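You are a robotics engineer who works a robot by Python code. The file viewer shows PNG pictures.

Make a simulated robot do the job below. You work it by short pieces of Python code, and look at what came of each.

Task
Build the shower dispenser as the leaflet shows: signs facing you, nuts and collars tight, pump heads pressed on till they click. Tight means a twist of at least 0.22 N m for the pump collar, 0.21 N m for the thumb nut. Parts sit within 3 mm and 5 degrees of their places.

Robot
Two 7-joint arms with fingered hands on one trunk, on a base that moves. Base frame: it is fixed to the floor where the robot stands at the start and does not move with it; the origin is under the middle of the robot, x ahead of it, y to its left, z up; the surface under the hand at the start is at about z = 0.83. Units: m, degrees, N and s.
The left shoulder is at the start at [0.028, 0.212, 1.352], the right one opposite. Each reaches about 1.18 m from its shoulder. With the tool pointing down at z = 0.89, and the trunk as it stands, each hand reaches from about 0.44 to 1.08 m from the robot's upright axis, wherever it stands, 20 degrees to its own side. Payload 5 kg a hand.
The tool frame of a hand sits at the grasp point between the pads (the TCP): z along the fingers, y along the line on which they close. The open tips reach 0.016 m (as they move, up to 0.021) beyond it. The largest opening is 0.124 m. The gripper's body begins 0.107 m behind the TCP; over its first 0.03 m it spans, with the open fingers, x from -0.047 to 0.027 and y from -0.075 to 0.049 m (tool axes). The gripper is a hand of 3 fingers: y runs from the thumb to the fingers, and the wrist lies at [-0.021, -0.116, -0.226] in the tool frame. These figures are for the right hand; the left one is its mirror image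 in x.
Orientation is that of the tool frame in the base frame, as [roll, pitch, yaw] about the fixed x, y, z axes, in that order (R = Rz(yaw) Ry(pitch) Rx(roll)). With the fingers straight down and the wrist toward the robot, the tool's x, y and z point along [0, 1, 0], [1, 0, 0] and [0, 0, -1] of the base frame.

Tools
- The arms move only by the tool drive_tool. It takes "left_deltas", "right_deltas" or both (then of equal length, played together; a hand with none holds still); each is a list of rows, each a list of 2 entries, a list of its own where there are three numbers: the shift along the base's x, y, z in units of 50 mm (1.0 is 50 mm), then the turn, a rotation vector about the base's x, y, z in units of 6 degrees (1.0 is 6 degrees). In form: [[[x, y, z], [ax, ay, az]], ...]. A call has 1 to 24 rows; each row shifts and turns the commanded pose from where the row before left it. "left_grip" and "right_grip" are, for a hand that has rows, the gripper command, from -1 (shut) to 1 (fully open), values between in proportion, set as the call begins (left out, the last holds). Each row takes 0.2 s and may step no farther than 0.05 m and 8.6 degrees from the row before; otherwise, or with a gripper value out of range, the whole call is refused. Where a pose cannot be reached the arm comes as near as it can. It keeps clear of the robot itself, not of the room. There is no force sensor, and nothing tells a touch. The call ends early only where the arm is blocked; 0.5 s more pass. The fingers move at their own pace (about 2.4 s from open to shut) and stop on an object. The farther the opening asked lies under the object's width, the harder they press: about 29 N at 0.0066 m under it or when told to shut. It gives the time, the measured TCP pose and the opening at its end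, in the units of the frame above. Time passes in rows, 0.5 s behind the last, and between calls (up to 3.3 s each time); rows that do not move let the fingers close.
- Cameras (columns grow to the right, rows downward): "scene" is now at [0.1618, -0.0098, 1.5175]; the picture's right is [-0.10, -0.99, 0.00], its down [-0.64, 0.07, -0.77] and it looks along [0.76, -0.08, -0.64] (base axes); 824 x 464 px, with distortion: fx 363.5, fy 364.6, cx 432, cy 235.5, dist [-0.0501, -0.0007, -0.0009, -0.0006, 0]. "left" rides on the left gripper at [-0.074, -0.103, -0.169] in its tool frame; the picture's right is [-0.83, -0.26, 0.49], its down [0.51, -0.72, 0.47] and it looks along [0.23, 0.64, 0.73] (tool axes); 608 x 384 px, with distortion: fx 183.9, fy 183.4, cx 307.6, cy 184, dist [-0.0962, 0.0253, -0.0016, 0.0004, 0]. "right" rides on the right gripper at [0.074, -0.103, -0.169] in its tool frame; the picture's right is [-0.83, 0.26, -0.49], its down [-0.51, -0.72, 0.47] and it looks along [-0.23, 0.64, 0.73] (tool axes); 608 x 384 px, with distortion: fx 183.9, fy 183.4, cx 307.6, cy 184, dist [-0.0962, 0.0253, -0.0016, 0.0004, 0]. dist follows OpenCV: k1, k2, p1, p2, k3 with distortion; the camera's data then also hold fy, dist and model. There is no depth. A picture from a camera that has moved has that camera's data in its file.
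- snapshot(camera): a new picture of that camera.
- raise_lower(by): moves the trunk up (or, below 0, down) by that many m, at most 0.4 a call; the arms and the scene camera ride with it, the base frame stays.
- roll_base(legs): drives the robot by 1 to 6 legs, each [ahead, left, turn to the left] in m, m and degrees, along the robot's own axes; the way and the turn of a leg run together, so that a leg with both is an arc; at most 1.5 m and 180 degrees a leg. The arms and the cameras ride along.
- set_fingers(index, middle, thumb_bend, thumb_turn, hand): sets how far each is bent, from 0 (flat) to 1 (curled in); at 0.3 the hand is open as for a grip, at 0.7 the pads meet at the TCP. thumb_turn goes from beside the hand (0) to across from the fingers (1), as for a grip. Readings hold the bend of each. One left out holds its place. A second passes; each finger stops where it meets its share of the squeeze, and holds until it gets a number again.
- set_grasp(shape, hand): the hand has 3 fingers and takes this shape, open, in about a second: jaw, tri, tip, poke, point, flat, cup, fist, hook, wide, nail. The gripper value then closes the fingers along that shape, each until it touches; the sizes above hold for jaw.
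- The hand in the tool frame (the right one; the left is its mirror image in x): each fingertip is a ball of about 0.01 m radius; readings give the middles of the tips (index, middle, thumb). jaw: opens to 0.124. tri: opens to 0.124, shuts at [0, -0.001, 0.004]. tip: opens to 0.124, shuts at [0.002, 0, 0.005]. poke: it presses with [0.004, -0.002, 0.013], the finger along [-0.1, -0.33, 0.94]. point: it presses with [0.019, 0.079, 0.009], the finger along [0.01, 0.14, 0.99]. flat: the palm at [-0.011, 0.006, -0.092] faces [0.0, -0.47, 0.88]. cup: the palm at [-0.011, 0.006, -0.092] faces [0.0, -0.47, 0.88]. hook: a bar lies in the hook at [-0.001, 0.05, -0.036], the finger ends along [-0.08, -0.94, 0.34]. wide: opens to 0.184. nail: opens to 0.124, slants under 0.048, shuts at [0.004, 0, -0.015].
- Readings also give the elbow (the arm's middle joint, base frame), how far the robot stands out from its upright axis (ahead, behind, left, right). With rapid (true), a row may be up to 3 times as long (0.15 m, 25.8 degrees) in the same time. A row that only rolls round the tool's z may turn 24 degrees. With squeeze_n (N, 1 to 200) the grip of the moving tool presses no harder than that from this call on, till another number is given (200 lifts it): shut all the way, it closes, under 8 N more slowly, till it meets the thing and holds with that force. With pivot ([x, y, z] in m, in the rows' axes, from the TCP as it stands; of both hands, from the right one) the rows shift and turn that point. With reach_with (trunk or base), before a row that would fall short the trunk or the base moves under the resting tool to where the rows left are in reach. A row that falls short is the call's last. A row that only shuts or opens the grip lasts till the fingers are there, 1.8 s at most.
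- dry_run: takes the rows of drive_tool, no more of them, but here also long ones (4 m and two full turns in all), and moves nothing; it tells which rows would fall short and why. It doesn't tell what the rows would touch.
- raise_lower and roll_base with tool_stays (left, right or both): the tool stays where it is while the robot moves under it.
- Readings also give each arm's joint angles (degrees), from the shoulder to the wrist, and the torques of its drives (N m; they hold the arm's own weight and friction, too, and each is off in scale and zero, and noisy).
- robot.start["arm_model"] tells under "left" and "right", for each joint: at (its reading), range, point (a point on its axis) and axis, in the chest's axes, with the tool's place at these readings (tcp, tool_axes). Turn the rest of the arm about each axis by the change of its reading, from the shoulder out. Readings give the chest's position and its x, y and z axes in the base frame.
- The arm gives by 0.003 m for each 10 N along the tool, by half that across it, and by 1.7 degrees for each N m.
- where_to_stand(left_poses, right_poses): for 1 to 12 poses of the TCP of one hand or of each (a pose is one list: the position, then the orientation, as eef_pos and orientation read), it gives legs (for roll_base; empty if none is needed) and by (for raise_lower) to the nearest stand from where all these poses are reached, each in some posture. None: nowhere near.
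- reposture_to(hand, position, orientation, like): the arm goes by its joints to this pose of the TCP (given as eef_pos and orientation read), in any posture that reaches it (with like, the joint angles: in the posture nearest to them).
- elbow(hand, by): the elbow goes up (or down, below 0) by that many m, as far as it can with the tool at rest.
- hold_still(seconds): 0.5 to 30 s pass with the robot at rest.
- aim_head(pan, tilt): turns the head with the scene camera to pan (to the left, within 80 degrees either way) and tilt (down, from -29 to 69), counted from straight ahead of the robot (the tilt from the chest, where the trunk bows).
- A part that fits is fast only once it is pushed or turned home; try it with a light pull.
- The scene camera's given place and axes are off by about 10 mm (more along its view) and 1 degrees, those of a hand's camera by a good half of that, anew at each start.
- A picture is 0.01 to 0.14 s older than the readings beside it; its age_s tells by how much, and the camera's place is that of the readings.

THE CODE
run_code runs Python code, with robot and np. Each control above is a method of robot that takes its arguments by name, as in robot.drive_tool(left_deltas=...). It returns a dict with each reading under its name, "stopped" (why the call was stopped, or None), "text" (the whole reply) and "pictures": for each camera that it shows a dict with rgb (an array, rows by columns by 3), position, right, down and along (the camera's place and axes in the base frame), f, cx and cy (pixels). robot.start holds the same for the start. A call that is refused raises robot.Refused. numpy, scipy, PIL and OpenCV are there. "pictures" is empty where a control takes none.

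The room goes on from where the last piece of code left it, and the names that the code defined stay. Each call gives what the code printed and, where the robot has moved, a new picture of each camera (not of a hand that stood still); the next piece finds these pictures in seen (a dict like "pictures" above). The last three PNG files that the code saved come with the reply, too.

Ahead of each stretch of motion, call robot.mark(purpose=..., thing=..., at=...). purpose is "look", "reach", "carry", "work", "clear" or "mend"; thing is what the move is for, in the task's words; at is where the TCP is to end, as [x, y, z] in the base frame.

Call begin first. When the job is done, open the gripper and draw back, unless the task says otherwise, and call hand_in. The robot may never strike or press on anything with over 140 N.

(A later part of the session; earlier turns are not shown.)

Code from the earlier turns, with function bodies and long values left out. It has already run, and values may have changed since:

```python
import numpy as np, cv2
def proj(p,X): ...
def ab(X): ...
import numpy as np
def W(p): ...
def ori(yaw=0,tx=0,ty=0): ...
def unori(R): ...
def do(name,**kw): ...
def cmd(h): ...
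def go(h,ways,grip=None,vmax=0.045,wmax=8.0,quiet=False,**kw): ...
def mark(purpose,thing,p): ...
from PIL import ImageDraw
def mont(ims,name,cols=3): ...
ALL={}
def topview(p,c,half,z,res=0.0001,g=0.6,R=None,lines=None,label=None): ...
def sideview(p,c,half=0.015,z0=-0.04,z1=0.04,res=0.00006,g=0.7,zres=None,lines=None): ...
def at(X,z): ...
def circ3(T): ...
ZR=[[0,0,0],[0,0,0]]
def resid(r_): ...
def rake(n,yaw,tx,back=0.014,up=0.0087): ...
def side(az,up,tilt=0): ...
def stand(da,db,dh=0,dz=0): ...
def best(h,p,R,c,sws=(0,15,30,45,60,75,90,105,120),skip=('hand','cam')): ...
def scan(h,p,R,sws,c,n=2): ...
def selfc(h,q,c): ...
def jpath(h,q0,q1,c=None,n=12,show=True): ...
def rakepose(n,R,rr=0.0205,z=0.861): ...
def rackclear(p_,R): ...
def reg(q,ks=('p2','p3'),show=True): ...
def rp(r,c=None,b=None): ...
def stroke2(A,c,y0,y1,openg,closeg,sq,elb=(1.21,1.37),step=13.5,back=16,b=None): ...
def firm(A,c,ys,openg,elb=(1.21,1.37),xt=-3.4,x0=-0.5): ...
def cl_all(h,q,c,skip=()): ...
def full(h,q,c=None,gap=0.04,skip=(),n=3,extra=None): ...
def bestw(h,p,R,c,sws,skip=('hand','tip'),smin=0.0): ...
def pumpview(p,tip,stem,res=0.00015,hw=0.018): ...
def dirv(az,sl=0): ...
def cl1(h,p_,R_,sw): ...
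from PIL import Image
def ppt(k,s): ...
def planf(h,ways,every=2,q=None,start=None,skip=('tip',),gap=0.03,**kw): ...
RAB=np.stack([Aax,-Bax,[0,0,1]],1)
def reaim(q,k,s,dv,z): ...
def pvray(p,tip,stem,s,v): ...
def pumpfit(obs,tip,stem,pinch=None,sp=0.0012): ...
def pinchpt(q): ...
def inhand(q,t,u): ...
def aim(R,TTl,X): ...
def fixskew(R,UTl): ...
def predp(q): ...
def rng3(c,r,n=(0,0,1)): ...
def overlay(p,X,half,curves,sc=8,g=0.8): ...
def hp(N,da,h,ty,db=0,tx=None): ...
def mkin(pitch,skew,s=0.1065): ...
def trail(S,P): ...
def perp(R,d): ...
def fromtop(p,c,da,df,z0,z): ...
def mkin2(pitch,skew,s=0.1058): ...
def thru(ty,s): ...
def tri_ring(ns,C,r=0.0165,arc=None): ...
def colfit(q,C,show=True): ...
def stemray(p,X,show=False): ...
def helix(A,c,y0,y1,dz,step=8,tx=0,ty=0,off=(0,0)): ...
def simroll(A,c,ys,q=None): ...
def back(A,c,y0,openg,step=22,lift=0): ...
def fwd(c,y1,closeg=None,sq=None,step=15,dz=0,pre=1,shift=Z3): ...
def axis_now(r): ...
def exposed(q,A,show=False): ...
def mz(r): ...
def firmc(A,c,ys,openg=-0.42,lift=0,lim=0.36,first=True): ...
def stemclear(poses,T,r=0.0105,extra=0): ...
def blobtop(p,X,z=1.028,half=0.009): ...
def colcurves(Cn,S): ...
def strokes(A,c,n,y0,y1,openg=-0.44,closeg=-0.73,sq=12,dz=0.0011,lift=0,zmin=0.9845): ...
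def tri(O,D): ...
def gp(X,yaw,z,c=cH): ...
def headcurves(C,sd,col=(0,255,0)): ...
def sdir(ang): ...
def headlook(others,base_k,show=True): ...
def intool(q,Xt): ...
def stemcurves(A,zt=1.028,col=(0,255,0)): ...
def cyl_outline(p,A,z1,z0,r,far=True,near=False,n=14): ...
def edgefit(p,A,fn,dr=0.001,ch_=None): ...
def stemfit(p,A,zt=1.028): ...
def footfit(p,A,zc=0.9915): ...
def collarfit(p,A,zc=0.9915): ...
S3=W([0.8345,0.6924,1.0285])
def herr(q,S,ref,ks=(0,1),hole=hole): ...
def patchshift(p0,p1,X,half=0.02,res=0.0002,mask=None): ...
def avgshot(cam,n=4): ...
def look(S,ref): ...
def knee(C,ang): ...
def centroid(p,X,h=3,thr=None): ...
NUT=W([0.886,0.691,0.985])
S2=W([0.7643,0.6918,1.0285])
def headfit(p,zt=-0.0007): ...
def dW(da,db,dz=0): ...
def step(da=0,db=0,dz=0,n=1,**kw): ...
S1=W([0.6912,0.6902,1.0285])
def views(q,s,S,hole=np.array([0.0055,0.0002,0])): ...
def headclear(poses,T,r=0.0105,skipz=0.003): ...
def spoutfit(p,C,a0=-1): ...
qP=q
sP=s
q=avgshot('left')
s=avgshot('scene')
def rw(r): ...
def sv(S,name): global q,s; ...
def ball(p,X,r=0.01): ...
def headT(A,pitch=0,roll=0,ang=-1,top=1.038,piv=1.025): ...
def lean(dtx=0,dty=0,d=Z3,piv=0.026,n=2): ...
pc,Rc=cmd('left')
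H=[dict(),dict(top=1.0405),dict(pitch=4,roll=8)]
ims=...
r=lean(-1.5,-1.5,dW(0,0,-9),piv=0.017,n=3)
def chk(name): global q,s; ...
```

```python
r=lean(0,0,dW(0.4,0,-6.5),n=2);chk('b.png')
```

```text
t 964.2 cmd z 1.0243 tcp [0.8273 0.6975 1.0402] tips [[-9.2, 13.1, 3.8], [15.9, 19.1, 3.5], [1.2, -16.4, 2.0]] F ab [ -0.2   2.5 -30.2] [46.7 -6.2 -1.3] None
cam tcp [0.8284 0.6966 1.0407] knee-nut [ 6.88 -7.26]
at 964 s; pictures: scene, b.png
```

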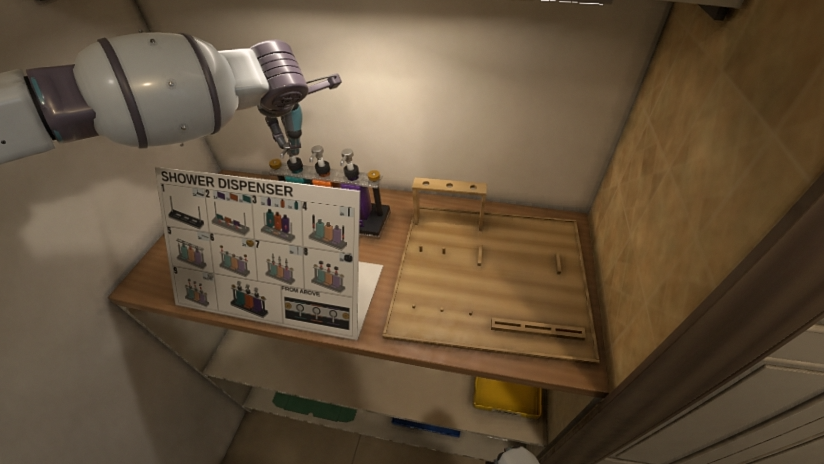

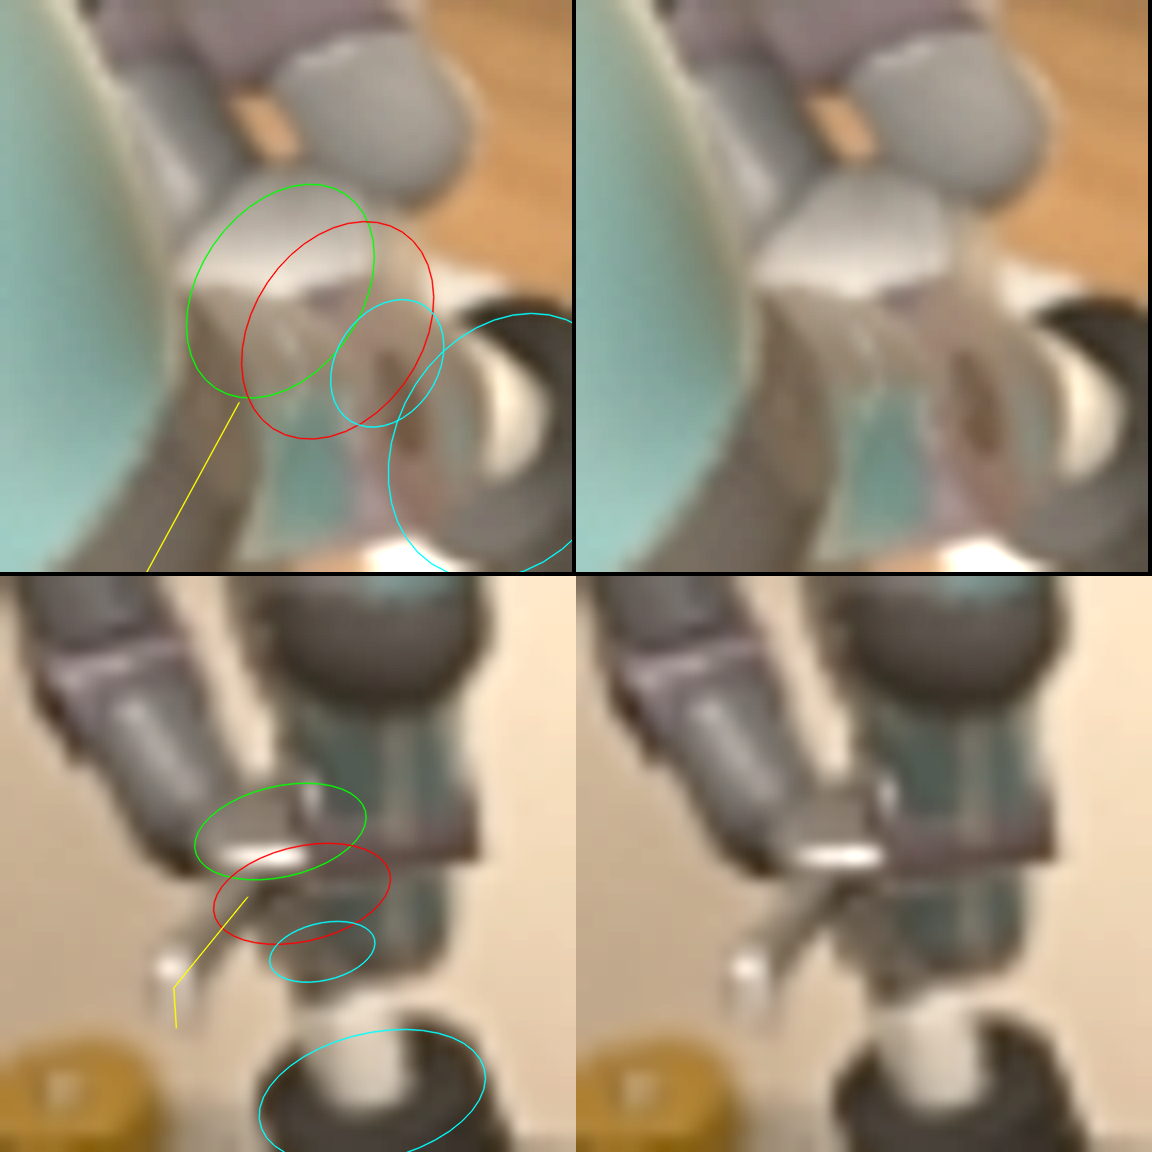

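```python
def gapmeas(q):
    "head's rim and the collar's far edge in the hand picture, along the picture of the upright"
    return q
QS=[];r=lean(0,0,dW(0.8,0,19.5),n=3);QS.append((avgshot('left'),avgshot('scene')))
for dz in (3,2.5):
    r=lean(0,0,dW(0,0,dz),n=1);QS.append((avgshot('left'),avgshot('scene')))
def strip(QS,name):
    ims=[]
    for q_,s_ in QS:
        ims.append(np.array(Image.fromarray(q_['rgb']).crop((280,200,340,255)).resize((480,440),Image.BICUBIC)))
        print(q_['name'],ab(q_['pose'][0]).round(4),'knee-nut',(centroid(s_,knee(at(S3,1.039),-1))-centroid(s_,NUT,2)).round(2))
    ims+=[sideview(s_,at(S3,1.02),half=0.04,z0=-0.045,z1=0.03,res=0.00017,zres=0.00017) for q_,s_ in QS];mont(ims,name,len(QS))
strip(QS,'c.png')
```

```text
t 965.4 cmd z 1.0438 tcp [0.8297 0.6963 1.0423] tips [[-9.2, 13.1, 3.8], [16.3, 19.1, 5.2], [0.9, -17.1, 2.4]] F ab [ 1.3  0.4 -0.1] [46.6 -5.7 -1.4] None
t 966.1 cmd z 1.0468 tcp [0.8309 0.697  1.0441] tips [[-9.2, 13.1, 3.8], [16.3, 19.1, 5.2], [-0.4, -15.9, 3.3]] F ab [2.8 1.7 3.2] [46.7 -5.6 -1.5] None
t 966.6 cmd z 1.0493 tcp [0.8311 0.6968 1.0446] tips [[-9.3, 11.9, 4.7], [16.0, 18.4, 5.4], [-0.4, -15.9, 3.3]] F ab [3.6 0.4 7.7] [46.7 -5.5 -1.3] None
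L386 [0.8316 0.6964 1.0415] knee-nut [ 5.71 -8.28]
L390 [0.8327 0.6967 1.0427] knee-nut [ 5.68 -8.06]
L394 [0.8323 0.6964 1.0439] knee-nut [ 5.5  -7.91]
at 967 s; pictures: scene, left, c.png
```

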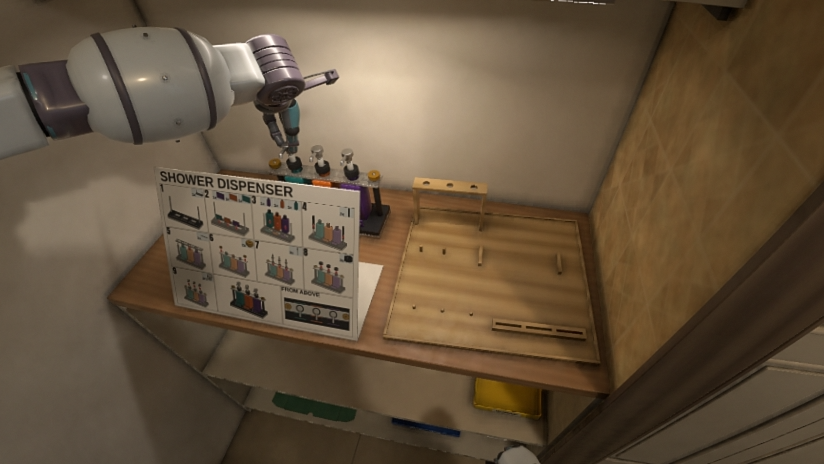

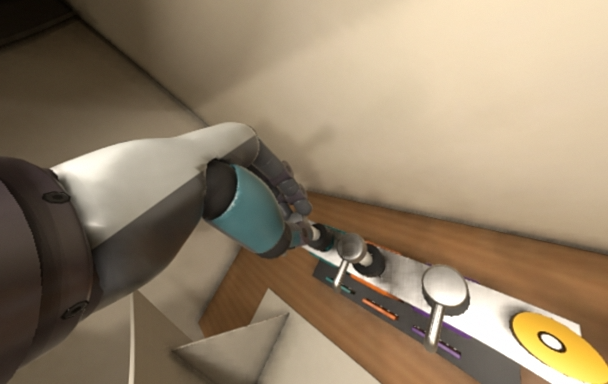

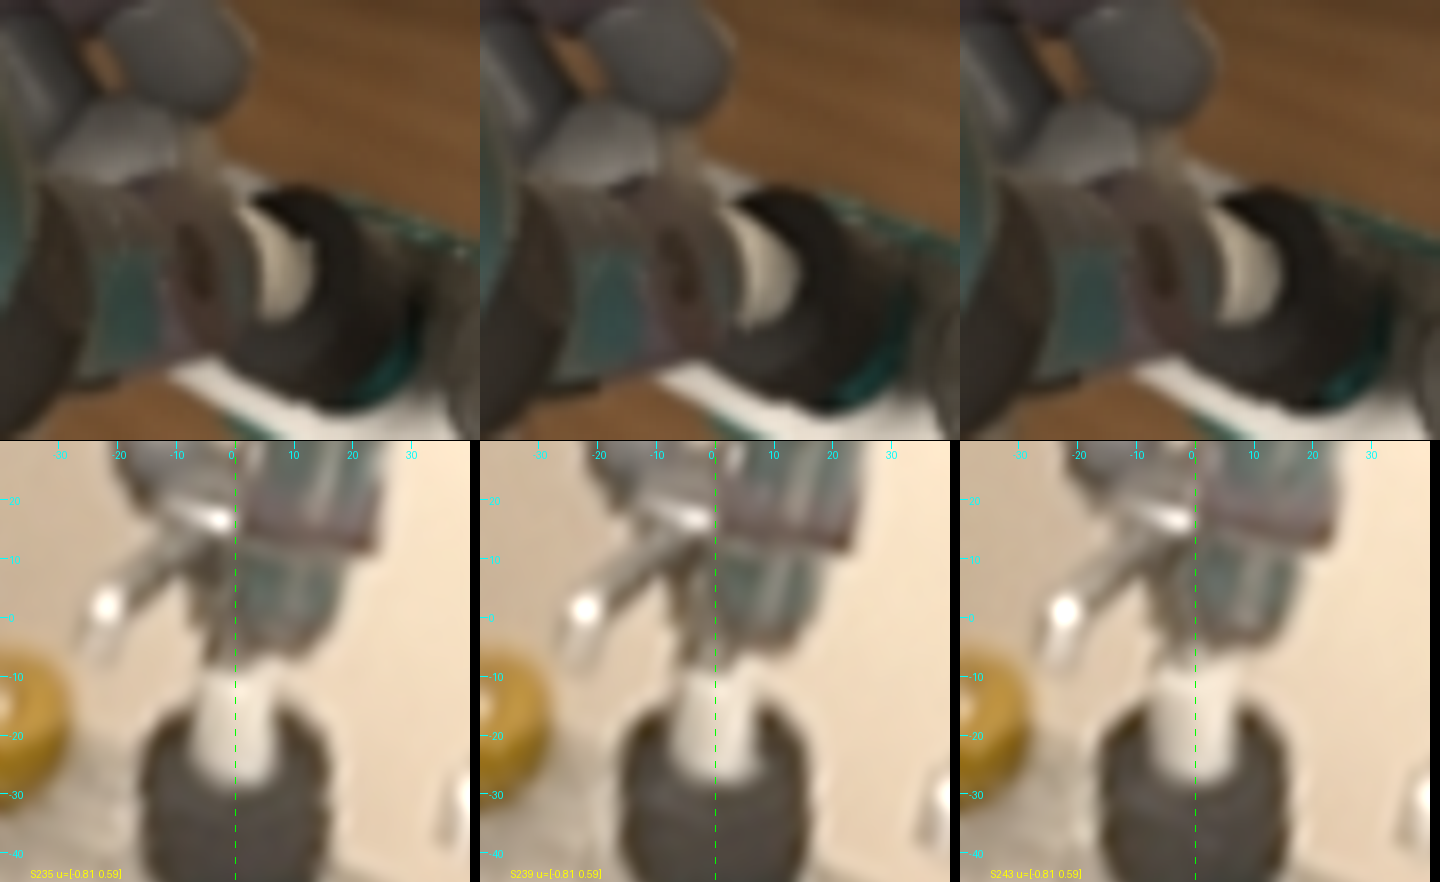

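```python
r=lean(0,0,dW(-0.5,0,2.6),n=1);QS.append((avgshot('left'),avgshot('scene')));strip([QS[0],QS[2],QS[3]],'a.png')
```

```text
t 967.2 cmd z 1.0519 tcp [0.8312 0.6976 1.0457] tips [[-9.3, 11.9, 4.7], [16.0, 18.4, 5.4], [-0.4, -15.9, 3.3]] F ab [2.7 0.  8.7] [46.7 -5.5 -1.3] None
L386 [0.8316 0.6964 1.0415] knee-nut [ 5.71 -8.28]
L394 [0.8323 0.6964 1.0439] knee-nut [ 5.5  -7.91]
L398 [0.8311 0.6972 1.0455] knee-nut [ 5.35 -8.91]
at 967 s; pictures: scene, a.png
```

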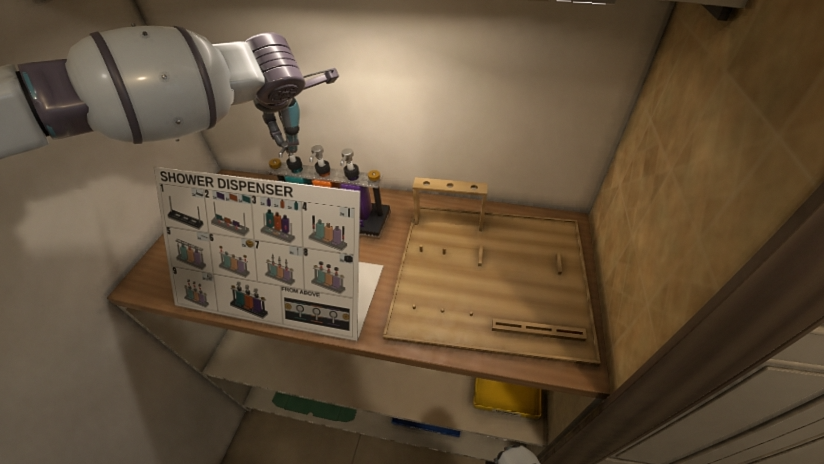

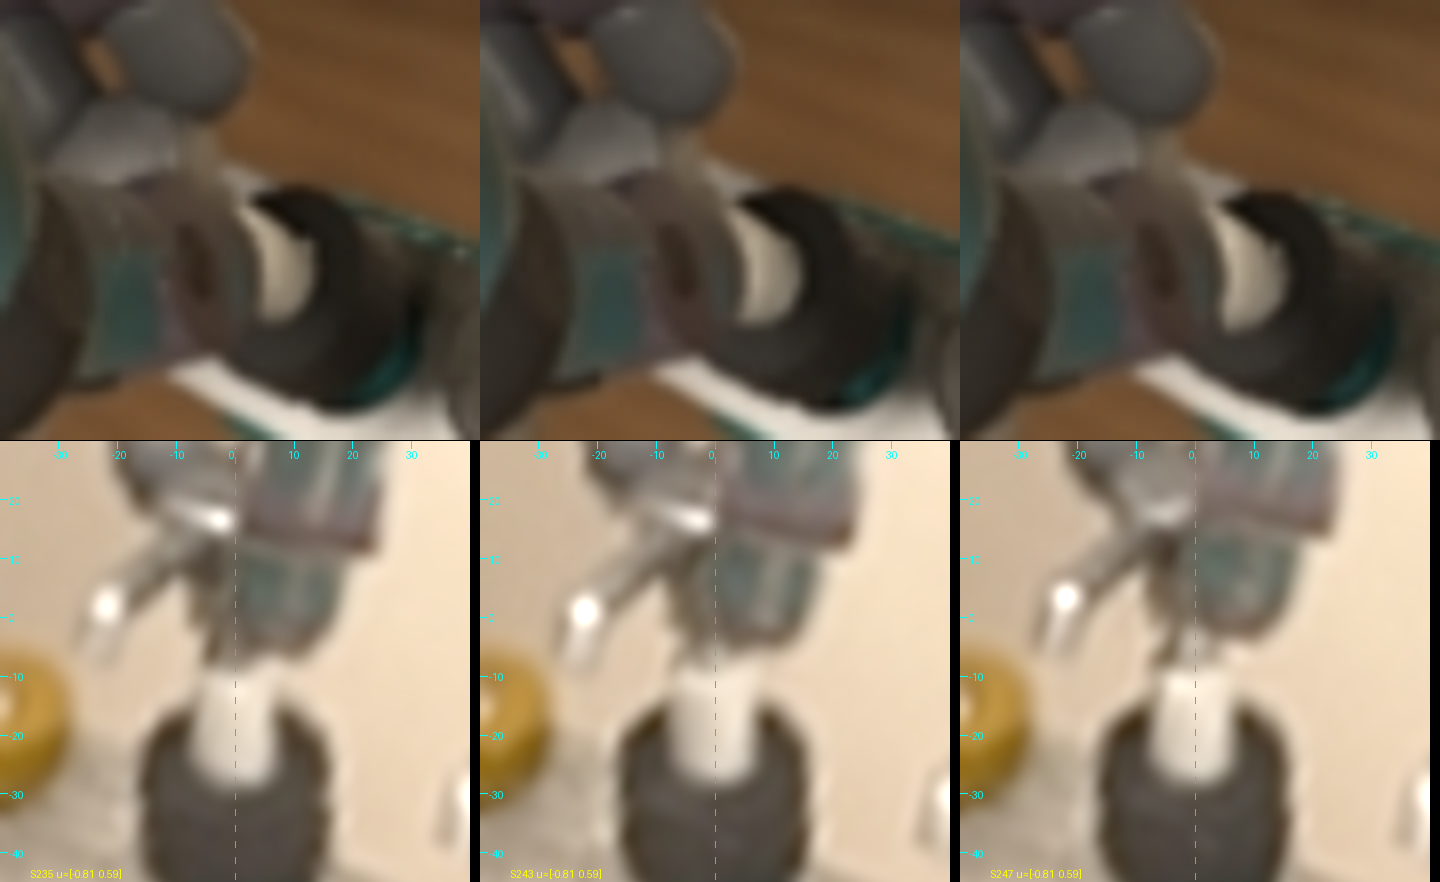

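```python
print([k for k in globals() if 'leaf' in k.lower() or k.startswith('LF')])
print(len([n for n in ALL if n[0]=='S']),[n for n in ALL if n[0] not in 'SL'])
# leaflet plane from scene corners
sref=sP
def ray(p,uv):
    from scipy.optimize import least_squares
    f=lambda x:np.ravel(proj(p,p['position']+p['along']+x[0]*p['right']+x[1]*p['down']))-uv
    x=least_squares(f,[0,0]).x;d=p['along']+x[0]*p['right']+x[1]*p['down'];return d/np.linalg.norm(d)
for uv,z in (((155,168),1.097),((360,190),1.097),((174,306),0.832),((359,339),0.832)):
    d=ray(sref,np.array(uv,float));print(ab(sref['position']+d*(z-sref['position'][2])/d[2]).round(3))
FP=W([0.82,0.43,0.88])
o=[]
for n,p in ALL.items():
    d=FP-p['position'];D=np.linalg.norm(d)
    if d@p['along']/D>0.45 and ab(p['position'])[1]<0.38:
        uv=np.ravel(proj(p,FP));h,w=p['rgb'].shape[:2]
        if 10<uv[0]<w-10 and 10<uv[1]<h-10:o.append((round(D/p['f']*1000,2),n,ab(p['position']).round(2),uv.round()))
for x in sorted(o,key=lambda x:x[0])[:25]:print(x)
```

```text
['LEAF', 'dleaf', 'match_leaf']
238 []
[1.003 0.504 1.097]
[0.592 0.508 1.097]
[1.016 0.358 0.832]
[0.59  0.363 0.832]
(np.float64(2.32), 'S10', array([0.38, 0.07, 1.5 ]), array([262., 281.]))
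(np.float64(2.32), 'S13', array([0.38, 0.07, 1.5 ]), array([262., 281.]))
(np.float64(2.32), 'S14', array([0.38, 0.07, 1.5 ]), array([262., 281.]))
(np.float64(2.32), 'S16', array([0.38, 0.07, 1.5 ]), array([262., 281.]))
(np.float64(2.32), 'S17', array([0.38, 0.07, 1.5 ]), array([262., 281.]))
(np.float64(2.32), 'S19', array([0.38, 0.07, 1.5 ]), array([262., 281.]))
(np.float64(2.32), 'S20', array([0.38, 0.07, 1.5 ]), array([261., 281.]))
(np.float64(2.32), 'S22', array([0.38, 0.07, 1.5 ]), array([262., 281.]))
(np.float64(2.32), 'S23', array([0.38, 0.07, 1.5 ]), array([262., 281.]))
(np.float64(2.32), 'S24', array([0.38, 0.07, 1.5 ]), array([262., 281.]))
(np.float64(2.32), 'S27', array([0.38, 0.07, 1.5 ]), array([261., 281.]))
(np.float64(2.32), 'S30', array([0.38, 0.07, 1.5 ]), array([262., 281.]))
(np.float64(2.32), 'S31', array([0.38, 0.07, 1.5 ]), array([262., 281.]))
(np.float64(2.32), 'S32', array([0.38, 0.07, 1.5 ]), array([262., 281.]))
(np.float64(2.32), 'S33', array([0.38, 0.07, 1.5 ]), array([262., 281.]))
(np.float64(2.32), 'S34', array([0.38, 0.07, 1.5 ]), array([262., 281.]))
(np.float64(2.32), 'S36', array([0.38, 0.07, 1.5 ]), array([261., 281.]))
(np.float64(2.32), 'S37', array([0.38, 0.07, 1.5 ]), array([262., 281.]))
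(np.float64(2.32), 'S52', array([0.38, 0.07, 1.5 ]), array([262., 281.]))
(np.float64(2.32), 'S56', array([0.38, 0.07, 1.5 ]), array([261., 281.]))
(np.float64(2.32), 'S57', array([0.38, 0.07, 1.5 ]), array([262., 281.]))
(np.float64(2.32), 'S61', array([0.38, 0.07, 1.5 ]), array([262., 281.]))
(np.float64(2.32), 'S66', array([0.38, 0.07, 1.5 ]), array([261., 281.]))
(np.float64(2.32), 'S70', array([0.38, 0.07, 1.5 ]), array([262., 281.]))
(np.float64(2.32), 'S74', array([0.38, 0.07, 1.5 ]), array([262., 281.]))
at 967 s; pictures: none, as the robot has not moved
```

```python
import scipy.sparse as sp
from scipy.sparse.linalg import lsqr
from scipy.ndimage import gaussian_filter
x0,y0,w0,h0=170,270,190,70
G0=sref['rgb'].astype(np.float32).mean(2)
fr=[];seen_=set()
for n,p in ALL.items():
    if n[0]!='S':continue
    if np.linalg.norm(p['position']-sref['position'])>0.03 or p['along']@sref['along']<0.9995:continue
    G=p['rgb'].astype(np.float32).mean(2)
    T=G0[y0:y0+h0,x0:x0+w0];M=np.array([[1,0,x0],[0,1,y0]],np.float32)
    try:
        mt=cv2.matchTemplate(G[y0-15:y0+h0+15,x0-15:x0+w0+15],T,cv2.TM_CCOEFF_NORMED);j,i=np.unravel_index(mt.argmax(),mt.shape);M[0,2]+=i-15;M[1,2]+=j-15
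        cc,M=cv2.findTransformECC(T,G,M,cv2.MOTION_AFFINE,(3,60,1e-6),None,3)
    except Exception as e: continue
    if cc>0.96: fr.append((n,M,cc))
print(len(fr));sh=np.array([M@[80,30,1]-[x0+80,y0+30] for n,M,cc in fr]);print(np.histogram2d(*(sh%1).T,bins=4)[0])
```

```text
219
[[11.  9.  8. 37.]
 [ 6.  1.  4. 12.]
 [53.  0.  0.  8.]
 [53.  0.  0. 17.]]
at 967 s; pictures: none, as the robot has not moved
```

```python
def SR(xa,ya,wa,ha,K=4,sig=0.55,lam=0.05):
    Wd,Hd=wa*K,ha*K;rows=[];cols=[];vals=[];B=[];n0=0;R_=int(np.ceil(2.5*sig*K));dd=np.arange(-R_,R_+1)
    sh=np.array([M@[80,30,1] for n,M,cc in fr])%1;wts=np.array([1/np.sum(np.linalg.norm((sh-s_+0.5)%1-0.5,axis=1)<0.12) for s_ in sh])**0.5
    refI=None
    for (n,M,cc),wt in zip(fr,wts):
        Mi=cv2.invertAffineTransform(M);I=ALL[n]['rgb'].astype(float)
        X,Y=np.meshgrid(np.arange(xa-12,xa+wa+12),np.arange(ya-12,ya+ha+12));X=X.ravel();Y=Y.ravel()
        u=(Mi[0,0]*X+Mi[0,1]*Y+Mi[0,2]+x0-xa+0.5)*K-0.5;v=(Mi[1,0]*X+Mi[1,1]*Y+Mi[1,2]+y0-ya+0.5)*K-0.5
        ok=(u>R_+1)&(u<Wd-R_-2)&(v>R_+1)&(v<Hd-R_-2);u=u[ok];v=v[ok];b=I[Y[ok],X[ok]];b=b/np.percentile(b,75,axis=0)
        ui=np.round(u).astype(int);vi=np.round(v).astype(int)
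        U=ui[:,None,None]+dd[None,None,:];V=vi[:,None,None]+dd[None,:,None];w=np.exp(-((U-u[:,None,None])**2+(V-v[:,None,None])**2)/(2*(sig*K)**2));w/=w.sum((1,2),keepdims=True)
        rows.append(np.repeat(np.arange(len(u))+n0,w[0].size));cols.append((V*Wd+U).ravel());vals.append((w*wt).ravel().astype(np.float32));B.append(b*wt);n0+=len(u)
    A=sp.csr_matrix((np.concatenate(vals),(np.concatenate(rows),np.concatenate(cols))),shape=(n0,Wd*Hd));B=np.concatenate(B)
    Dx=sp.kron(sp.eye(Hd),sp.diags([-1,1],[0,1],shape=(Wd-1,Wd)));Dy=sp.kron(sp.diags([-1,1],[0,1],shape=(Hd-1,Hd)),sp.eye(Wd))
    N=(A.T@A+lam**2*(Dx.T@Dx+Dy.T@Dy)).tocsc();from scipy.sparse.linalg import splu;lu=splu(N.astype(float))
    return np.stack([lu.solve(A.T@B[:,k]).reshape(Hd,Wd) for k in range(3)],-1)
keep=fr;idx=np.random.default_rng(0).permutation(len(fr))[:140];fr=[keep[i] for i in idx]
I1=SR(226,276,48,46,K=3,sig=0.6,lam=0.06)
Image.fromarray((255*np.clip(I1/1.15,0,1)**0.7).astype(np.uint8)).resize((48*24,46*24),Image.BICUBIC).save('a.png')
```

```text
at 967 s; pictures: a.png
```

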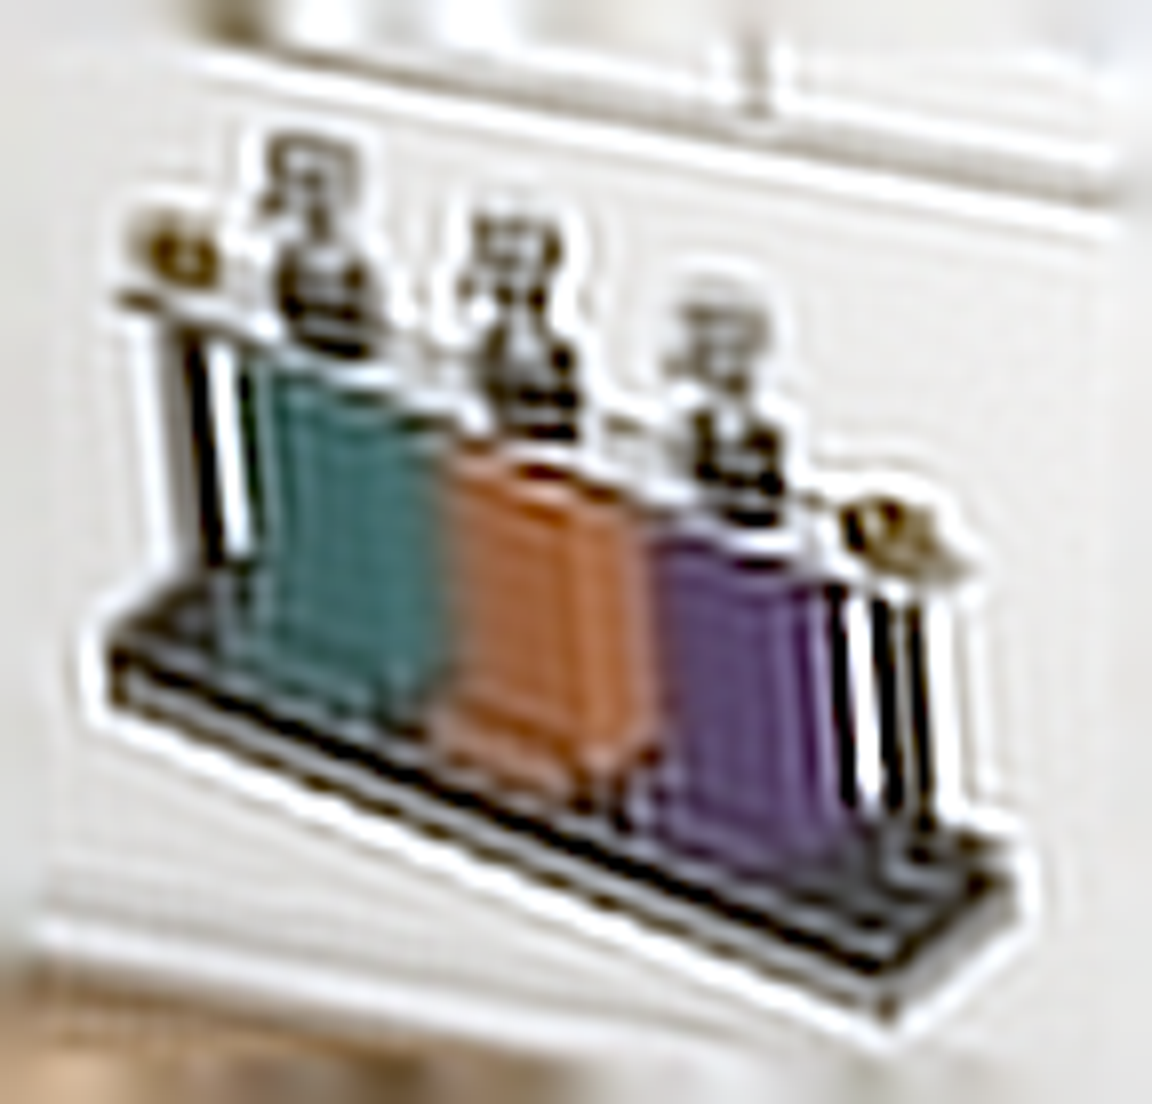

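```python
I1=SR(226,276,48,46,K=4,sig=0.3,lam=0.12)
big=np.array(Image.fromarray((255*np.clip(I1/1.1,0,1)**0.7).astype(np.uint8)).resize((48*28,46*28),Image.BICUBIC))
I=Image.fromarray(big);D=ImageDraw.Draw(I)
for k in range(0,1344,100):D.line([(k,0),(k,10)],fill=(0,0,255));D.text((k+2,10),str(k),fill=(0,0,255));D.line([(0,k),(10,k)],fill=(0,0,255));D.text((12,k),str(k),fill=(0,0,255))
I.save('b.png')
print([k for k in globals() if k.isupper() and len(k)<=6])
```

```text
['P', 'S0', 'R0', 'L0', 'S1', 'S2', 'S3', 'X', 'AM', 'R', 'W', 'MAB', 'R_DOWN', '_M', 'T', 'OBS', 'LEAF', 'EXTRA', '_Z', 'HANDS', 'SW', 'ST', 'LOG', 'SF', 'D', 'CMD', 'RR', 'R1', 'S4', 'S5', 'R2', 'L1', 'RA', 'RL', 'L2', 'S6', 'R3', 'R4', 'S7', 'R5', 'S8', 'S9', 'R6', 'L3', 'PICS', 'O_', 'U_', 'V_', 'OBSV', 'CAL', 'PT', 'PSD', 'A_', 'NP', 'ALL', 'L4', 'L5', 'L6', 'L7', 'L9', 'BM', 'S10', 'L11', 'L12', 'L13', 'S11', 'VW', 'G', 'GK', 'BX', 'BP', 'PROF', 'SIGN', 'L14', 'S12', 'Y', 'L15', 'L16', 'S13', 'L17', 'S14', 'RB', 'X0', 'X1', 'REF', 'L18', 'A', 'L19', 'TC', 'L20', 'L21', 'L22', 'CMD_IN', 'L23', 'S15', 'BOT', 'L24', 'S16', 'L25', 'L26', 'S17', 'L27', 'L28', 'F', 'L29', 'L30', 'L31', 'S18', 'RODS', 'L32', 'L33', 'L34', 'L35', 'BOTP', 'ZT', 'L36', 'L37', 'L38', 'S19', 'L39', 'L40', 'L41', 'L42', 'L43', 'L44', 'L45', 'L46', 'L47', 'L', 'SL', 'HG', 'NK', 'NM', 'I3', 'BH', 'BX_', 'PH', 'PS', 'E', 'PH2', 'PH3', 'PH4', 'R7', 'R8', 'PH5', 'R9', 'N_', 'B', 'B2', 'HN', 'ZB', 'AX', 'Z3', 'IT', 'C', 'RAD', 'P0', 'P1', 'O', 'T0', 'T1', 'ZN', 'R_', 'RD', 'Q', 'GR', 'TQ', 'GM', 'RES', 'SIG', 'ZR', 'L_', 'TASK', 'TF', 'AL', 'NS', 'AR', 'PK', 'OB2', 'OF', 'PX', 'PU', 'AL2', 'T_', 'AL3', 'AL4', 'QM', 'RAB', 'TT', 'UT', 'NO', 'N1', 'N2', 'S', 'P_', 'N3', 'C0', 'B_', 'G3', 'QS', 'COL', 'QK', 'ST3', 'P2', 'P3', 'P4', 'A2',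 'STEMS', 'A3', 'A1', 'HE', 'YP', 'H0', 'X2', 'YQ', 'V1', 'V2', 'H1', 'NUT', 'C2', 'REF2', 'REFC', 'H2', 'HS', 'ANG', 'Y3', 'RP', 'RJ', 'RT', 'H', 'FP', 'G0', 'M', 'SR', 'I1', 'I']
at 967 s; pictures: b.png
```

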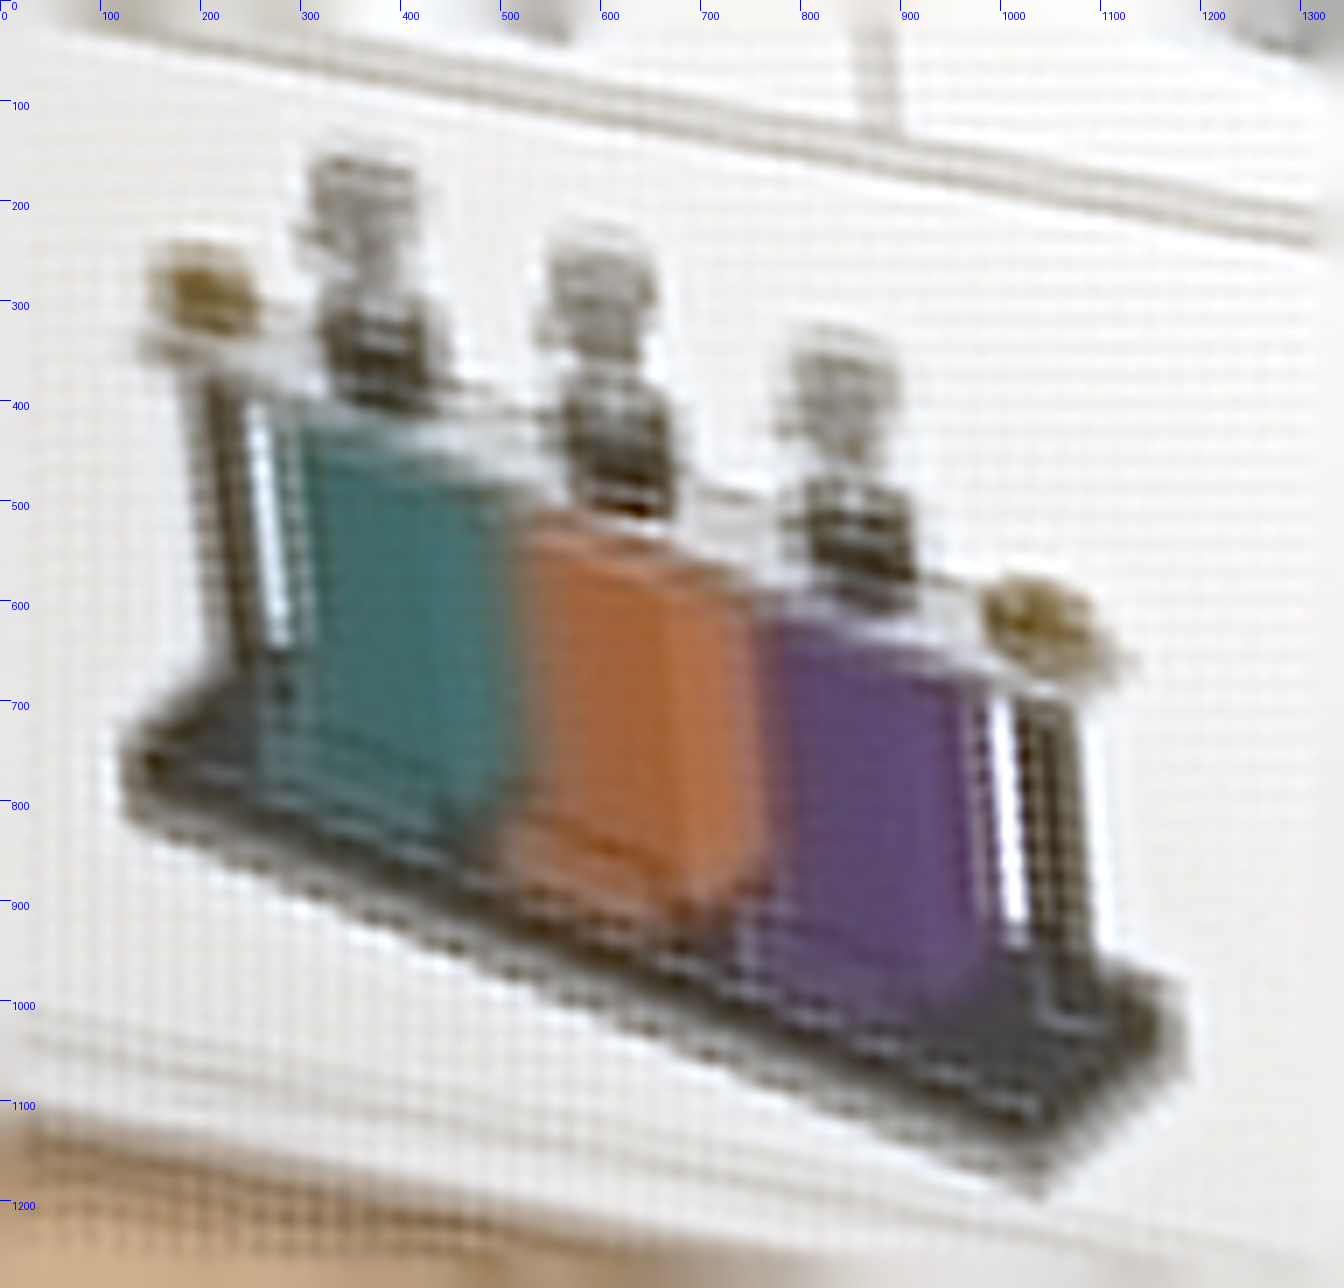

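```python
for k in ('BM','BP','BX','BOT','BH','ZB','ZN','NK','RODS','PROF'):
    print(k,str(globals()[k])[:400])
q_=ALL['L321']
mont([topview(q_,W([0.76,0.675,0.85]),(0.16,0.08),0.850,res=0.00025,R=RAB)],'a.png',1)
```

```text
BM {'br': (-0.0134, -0.0357, 0), 'fr': (-0.0134, 0.0596, 0), 'fl': (0.2614, 0.0596, 0), 'bl': (0.2614, -0.0357, 0), 'rRb': (0, 0, 0), 'rLb': (0.248, 0, 0), 'rR': (0, 0, 0.127), 'rL': (0.248, 0, 0.127)}
BP <function BP at 0x7f42dd8b1a80>
BX [np.float64(0.6365999999999999), np.float64(0.6863), np.float64(0.8569498754208431), np.float64(1.2282157781063996)]
BOT {'teal': ([0.195, 0.526, 0], [0.25, 0.58, 0.985]), 'purple': ([0.285, 0.555, 0], [0.345, 0.612, 0.985]), 'orange': ([0.37, 0.538, 0], [0.43, 0.6, 0.985])}
BH {'L': [0.504, 0.6598], '1': [0.4508, 0.6635], '2': [0.3788, 0.6684], '3': [0.307, 0.673], 'R': [0.2553, 0.6764]}
ZB 0.9707
ZN 0.9847
NK {'p1': array([ 0.9547, -0.1895,  0.989 ]), 'p2': array([ 1.0154, -0.1509,  0.989 ]), 'p3': array([ 1.0761, -0.1123,  0.989 ])}
RODS {'rodL': ([0.881, 0.688, 0], [0.889, 0.697, 0.986]), 'rodR': ([0.632, 0.677, 0], [0.641, 0.686, 0.986])}
PROF [(0.08, 0.045), (0.092, 0.057), (0.11, 0.067), (0.125, 0.07), (0.14, 0.072), (0.16, 0.074), (0.18, 0.074), (0.21, 0.071), (0.24, 0.06), (0.26, 0.046), (0.3, 0.046)]
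at 967 s; pictures: a.png
```

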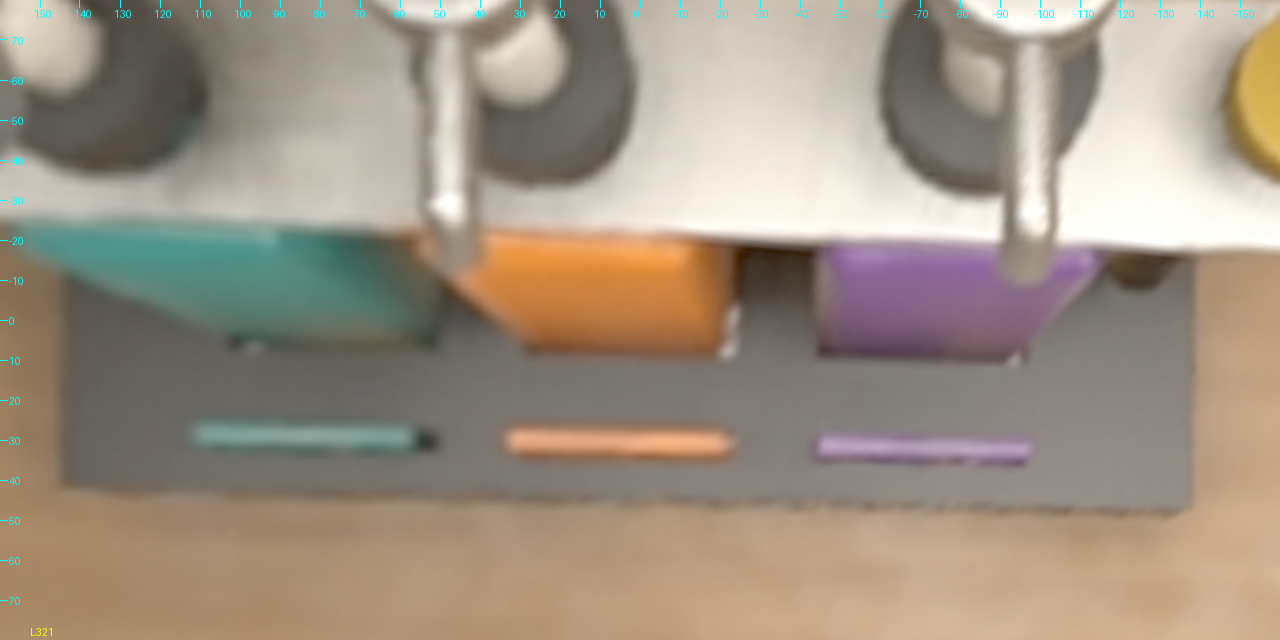

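```python
PX3=np.array([[0.248,0,0.979],[0,0,0.979],[0.2614,0.0596,0.832],[-0.0134,0.0596,0.832],[-0.0134,-0.0357,0.832],[-0.0134,-0.0357,0.857],[0.2614,0.0596,0.857]])
UV=np.array([[205,290],[1040,620],[126,814],[1038,1190],[1187,1073],[1178,990],[121,733.]])
from scipy.optimize import least_squares
def pj(x,X):
    X=np.atleast_2d(X)-[0.124,0,0.92];return (X@x[:6].reshape(3,2)+x[6:8])/(1+X@np.r_[0.13,x[8],0.1])[:,None]
o=least_squares(lambda x:np.r_[(pj(x,PX3)-UV).ravel(),x[8]*100],np.r_[-3300,-1300,-1600,1300,-300,-3400,620,650,0]);xl=o.x;print(o.fun.round(1),xl.round(2))
def drawL(top):
    im=big.copy()
    for xa in (0.053,0.124,0.195):
        for z,r_,col in ((top,0.0125,(0,200,0)),(top-0.01,0.0125,(0,200,0)),(top-0.0215,0.0075,(0,200,200)),(0.9915,0.0165,(255,0,0)),(0.975,0.0165,(255,0,0))):
            cv2.polylines(im,[np.round(pj(xl,rng3(np.array([xa,0,z]),r_))*16).astype(np.int32)],False,col,1,cv2.LINE_AA,4)
        cv2.polylines(im,[np.round(pj(xl,np.array([[xa,0.012,top-0.003],[xa,0.034,top-0.003],[xa,0.0365,top-0.008]]))*16).astype(np.int32)],False,(255,0,255),1,cv2.LINE_AA,4)
    for xa in (0,0.248):
        for z in (0.9847,0.974): cv2.polylines(im,[np.round(pj(xl,rng3(np.array([xa,0,z]),0.014))*16).astype(np.int32)],False,(0,0,255),1,cv2.LINE_AA,4)
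    return im[100:720,100:1160]
mont([drawL(1.038),drawL(1.032)],'c.png',1)
```

```text
[ 7.1  3.8 -6.1 -3.5 -2.5 -2.5  5.9  3.2 -0.   0.1 -0.4 -0.2 -3.9 -0.9  4.3] [-3252.32 -1249.97 -1414.76  1275.57  -245.65 -3138.81   634.51   640.42     0.04]
at 967 s; pictures: c.png
```

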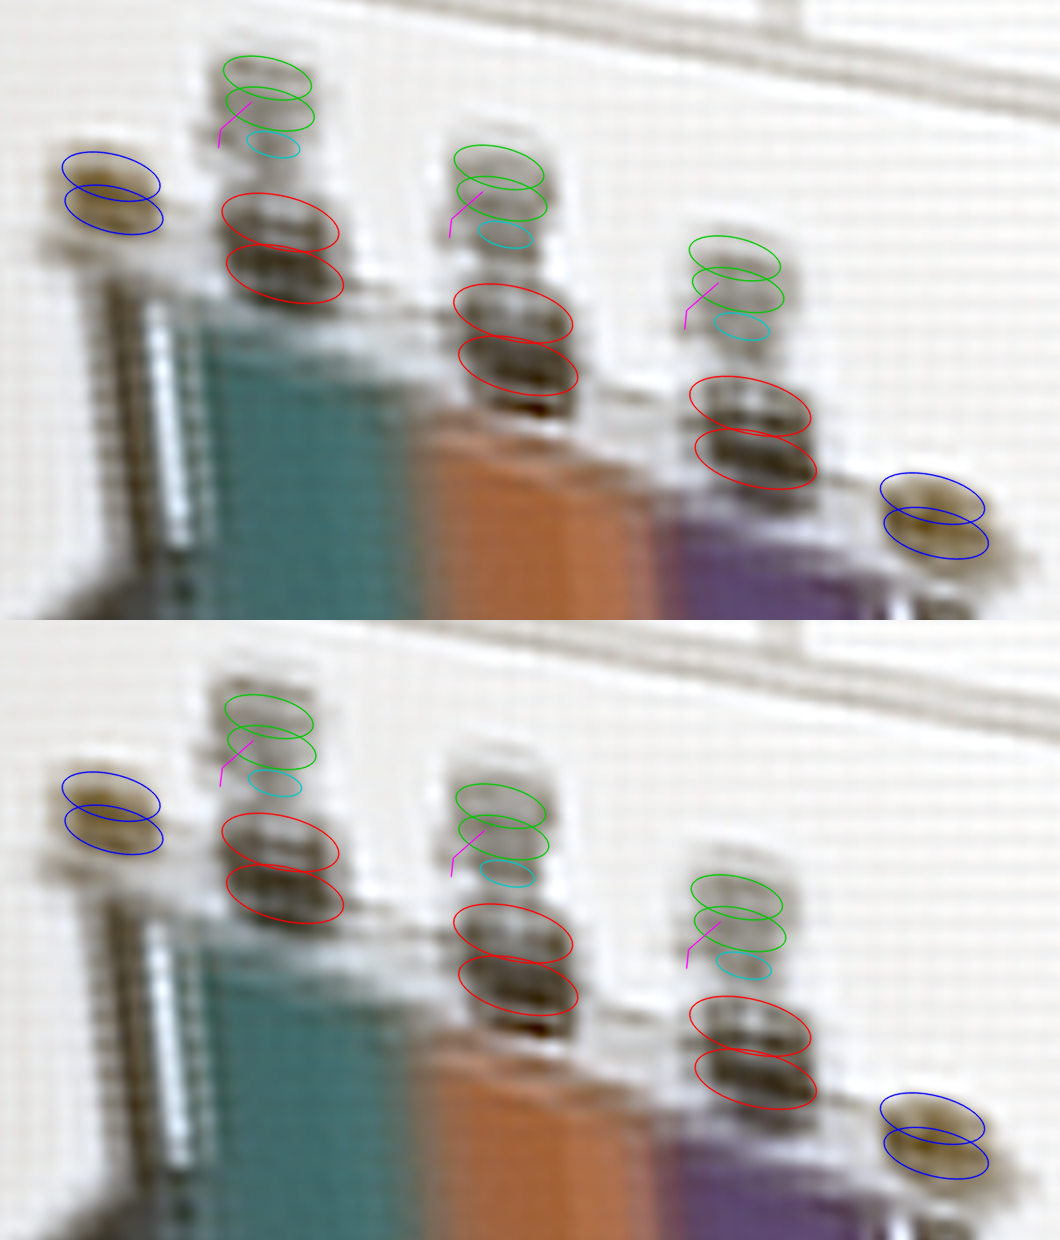

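```python
r=lean(0,0,dW(-1.0,-0.8,-15.5),n=3)   # home again, about 12 N
r=lean(0,0,dW(0.3,0,7.5),n=1)
r=do('drive_tool',left_deltas=[ZR],left_grip=-0.62);rw(r)
pc,Rc=cmd('left');r=go('left',[(at(pc,1.0485),Rc,1)],quiet=True);rw(r);b0=resid(r)
r=do('drive_tool',left_deltas=[ZR],left_grip=-0.9,squeeze_n=9);rw(r);print(circ3(np.array(r['left_fingertips'])*1000));chk('a.png')
```

```text
t 968.1 cmd z 1.0364 tcp [0.8274 0.696  1.041 ] tips [[-8.2, 11.8, 4.5], [17.2, 17.6, 4.0], [1.2, -17.4, 2.7]] F ab [  1.2  -0.7 -13.9] [46.6 -5.8 -1.3] None
t 968.7 cmd z 1.0439 tcp [0.8282 0.6946 1.0417] tips [[-8.2, 11.8, 4.5], [17.2, 17.6, 4.0], [1.2, -17.4, 2.7]] F ab [ 1.9  1.  -3.3] [46.7 -5.7 -1.5] None
t 970.3 cmd z 1.0439 tcp [0.8292 0.6949 1.0414] tips [[-9.4, 18.5, 5.1], [15.0, 22.9, 3.8], [-0.9, -20.6, 2.6]] F ab [-0.6 -0.3 -0.4] [46.7 -5.6 -1.5] None
t 971.1 cmd z 1.0485 tcp [0.83   0.695  1.0468] tips [[-8.0, 16.9, 4.0], [15.8, 21.9, 4.7], [0.0, -18.9, 2.4]] F ab [ 0.1 -0.9  0.7] [46.7 -5.6 -1.5] None
t 971.8 cmd z 1.0485 tcp [0.83   0.695  1.0471] tips [[-9.3, 16.1, 4.7], [15.6, 22.0, 4.5], [0.1, -17.3, 2.7]] F ab [-0.   0.3 -1.3] [46.7 -5.6 -1.5] None
(array([7. , 2.7]), 21.1)
cam tcp [0.8309 0.6948 1.0453] knee-nut [ 5.58 -7.75]
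at 972 s; pictures: scene, left, a.png
```

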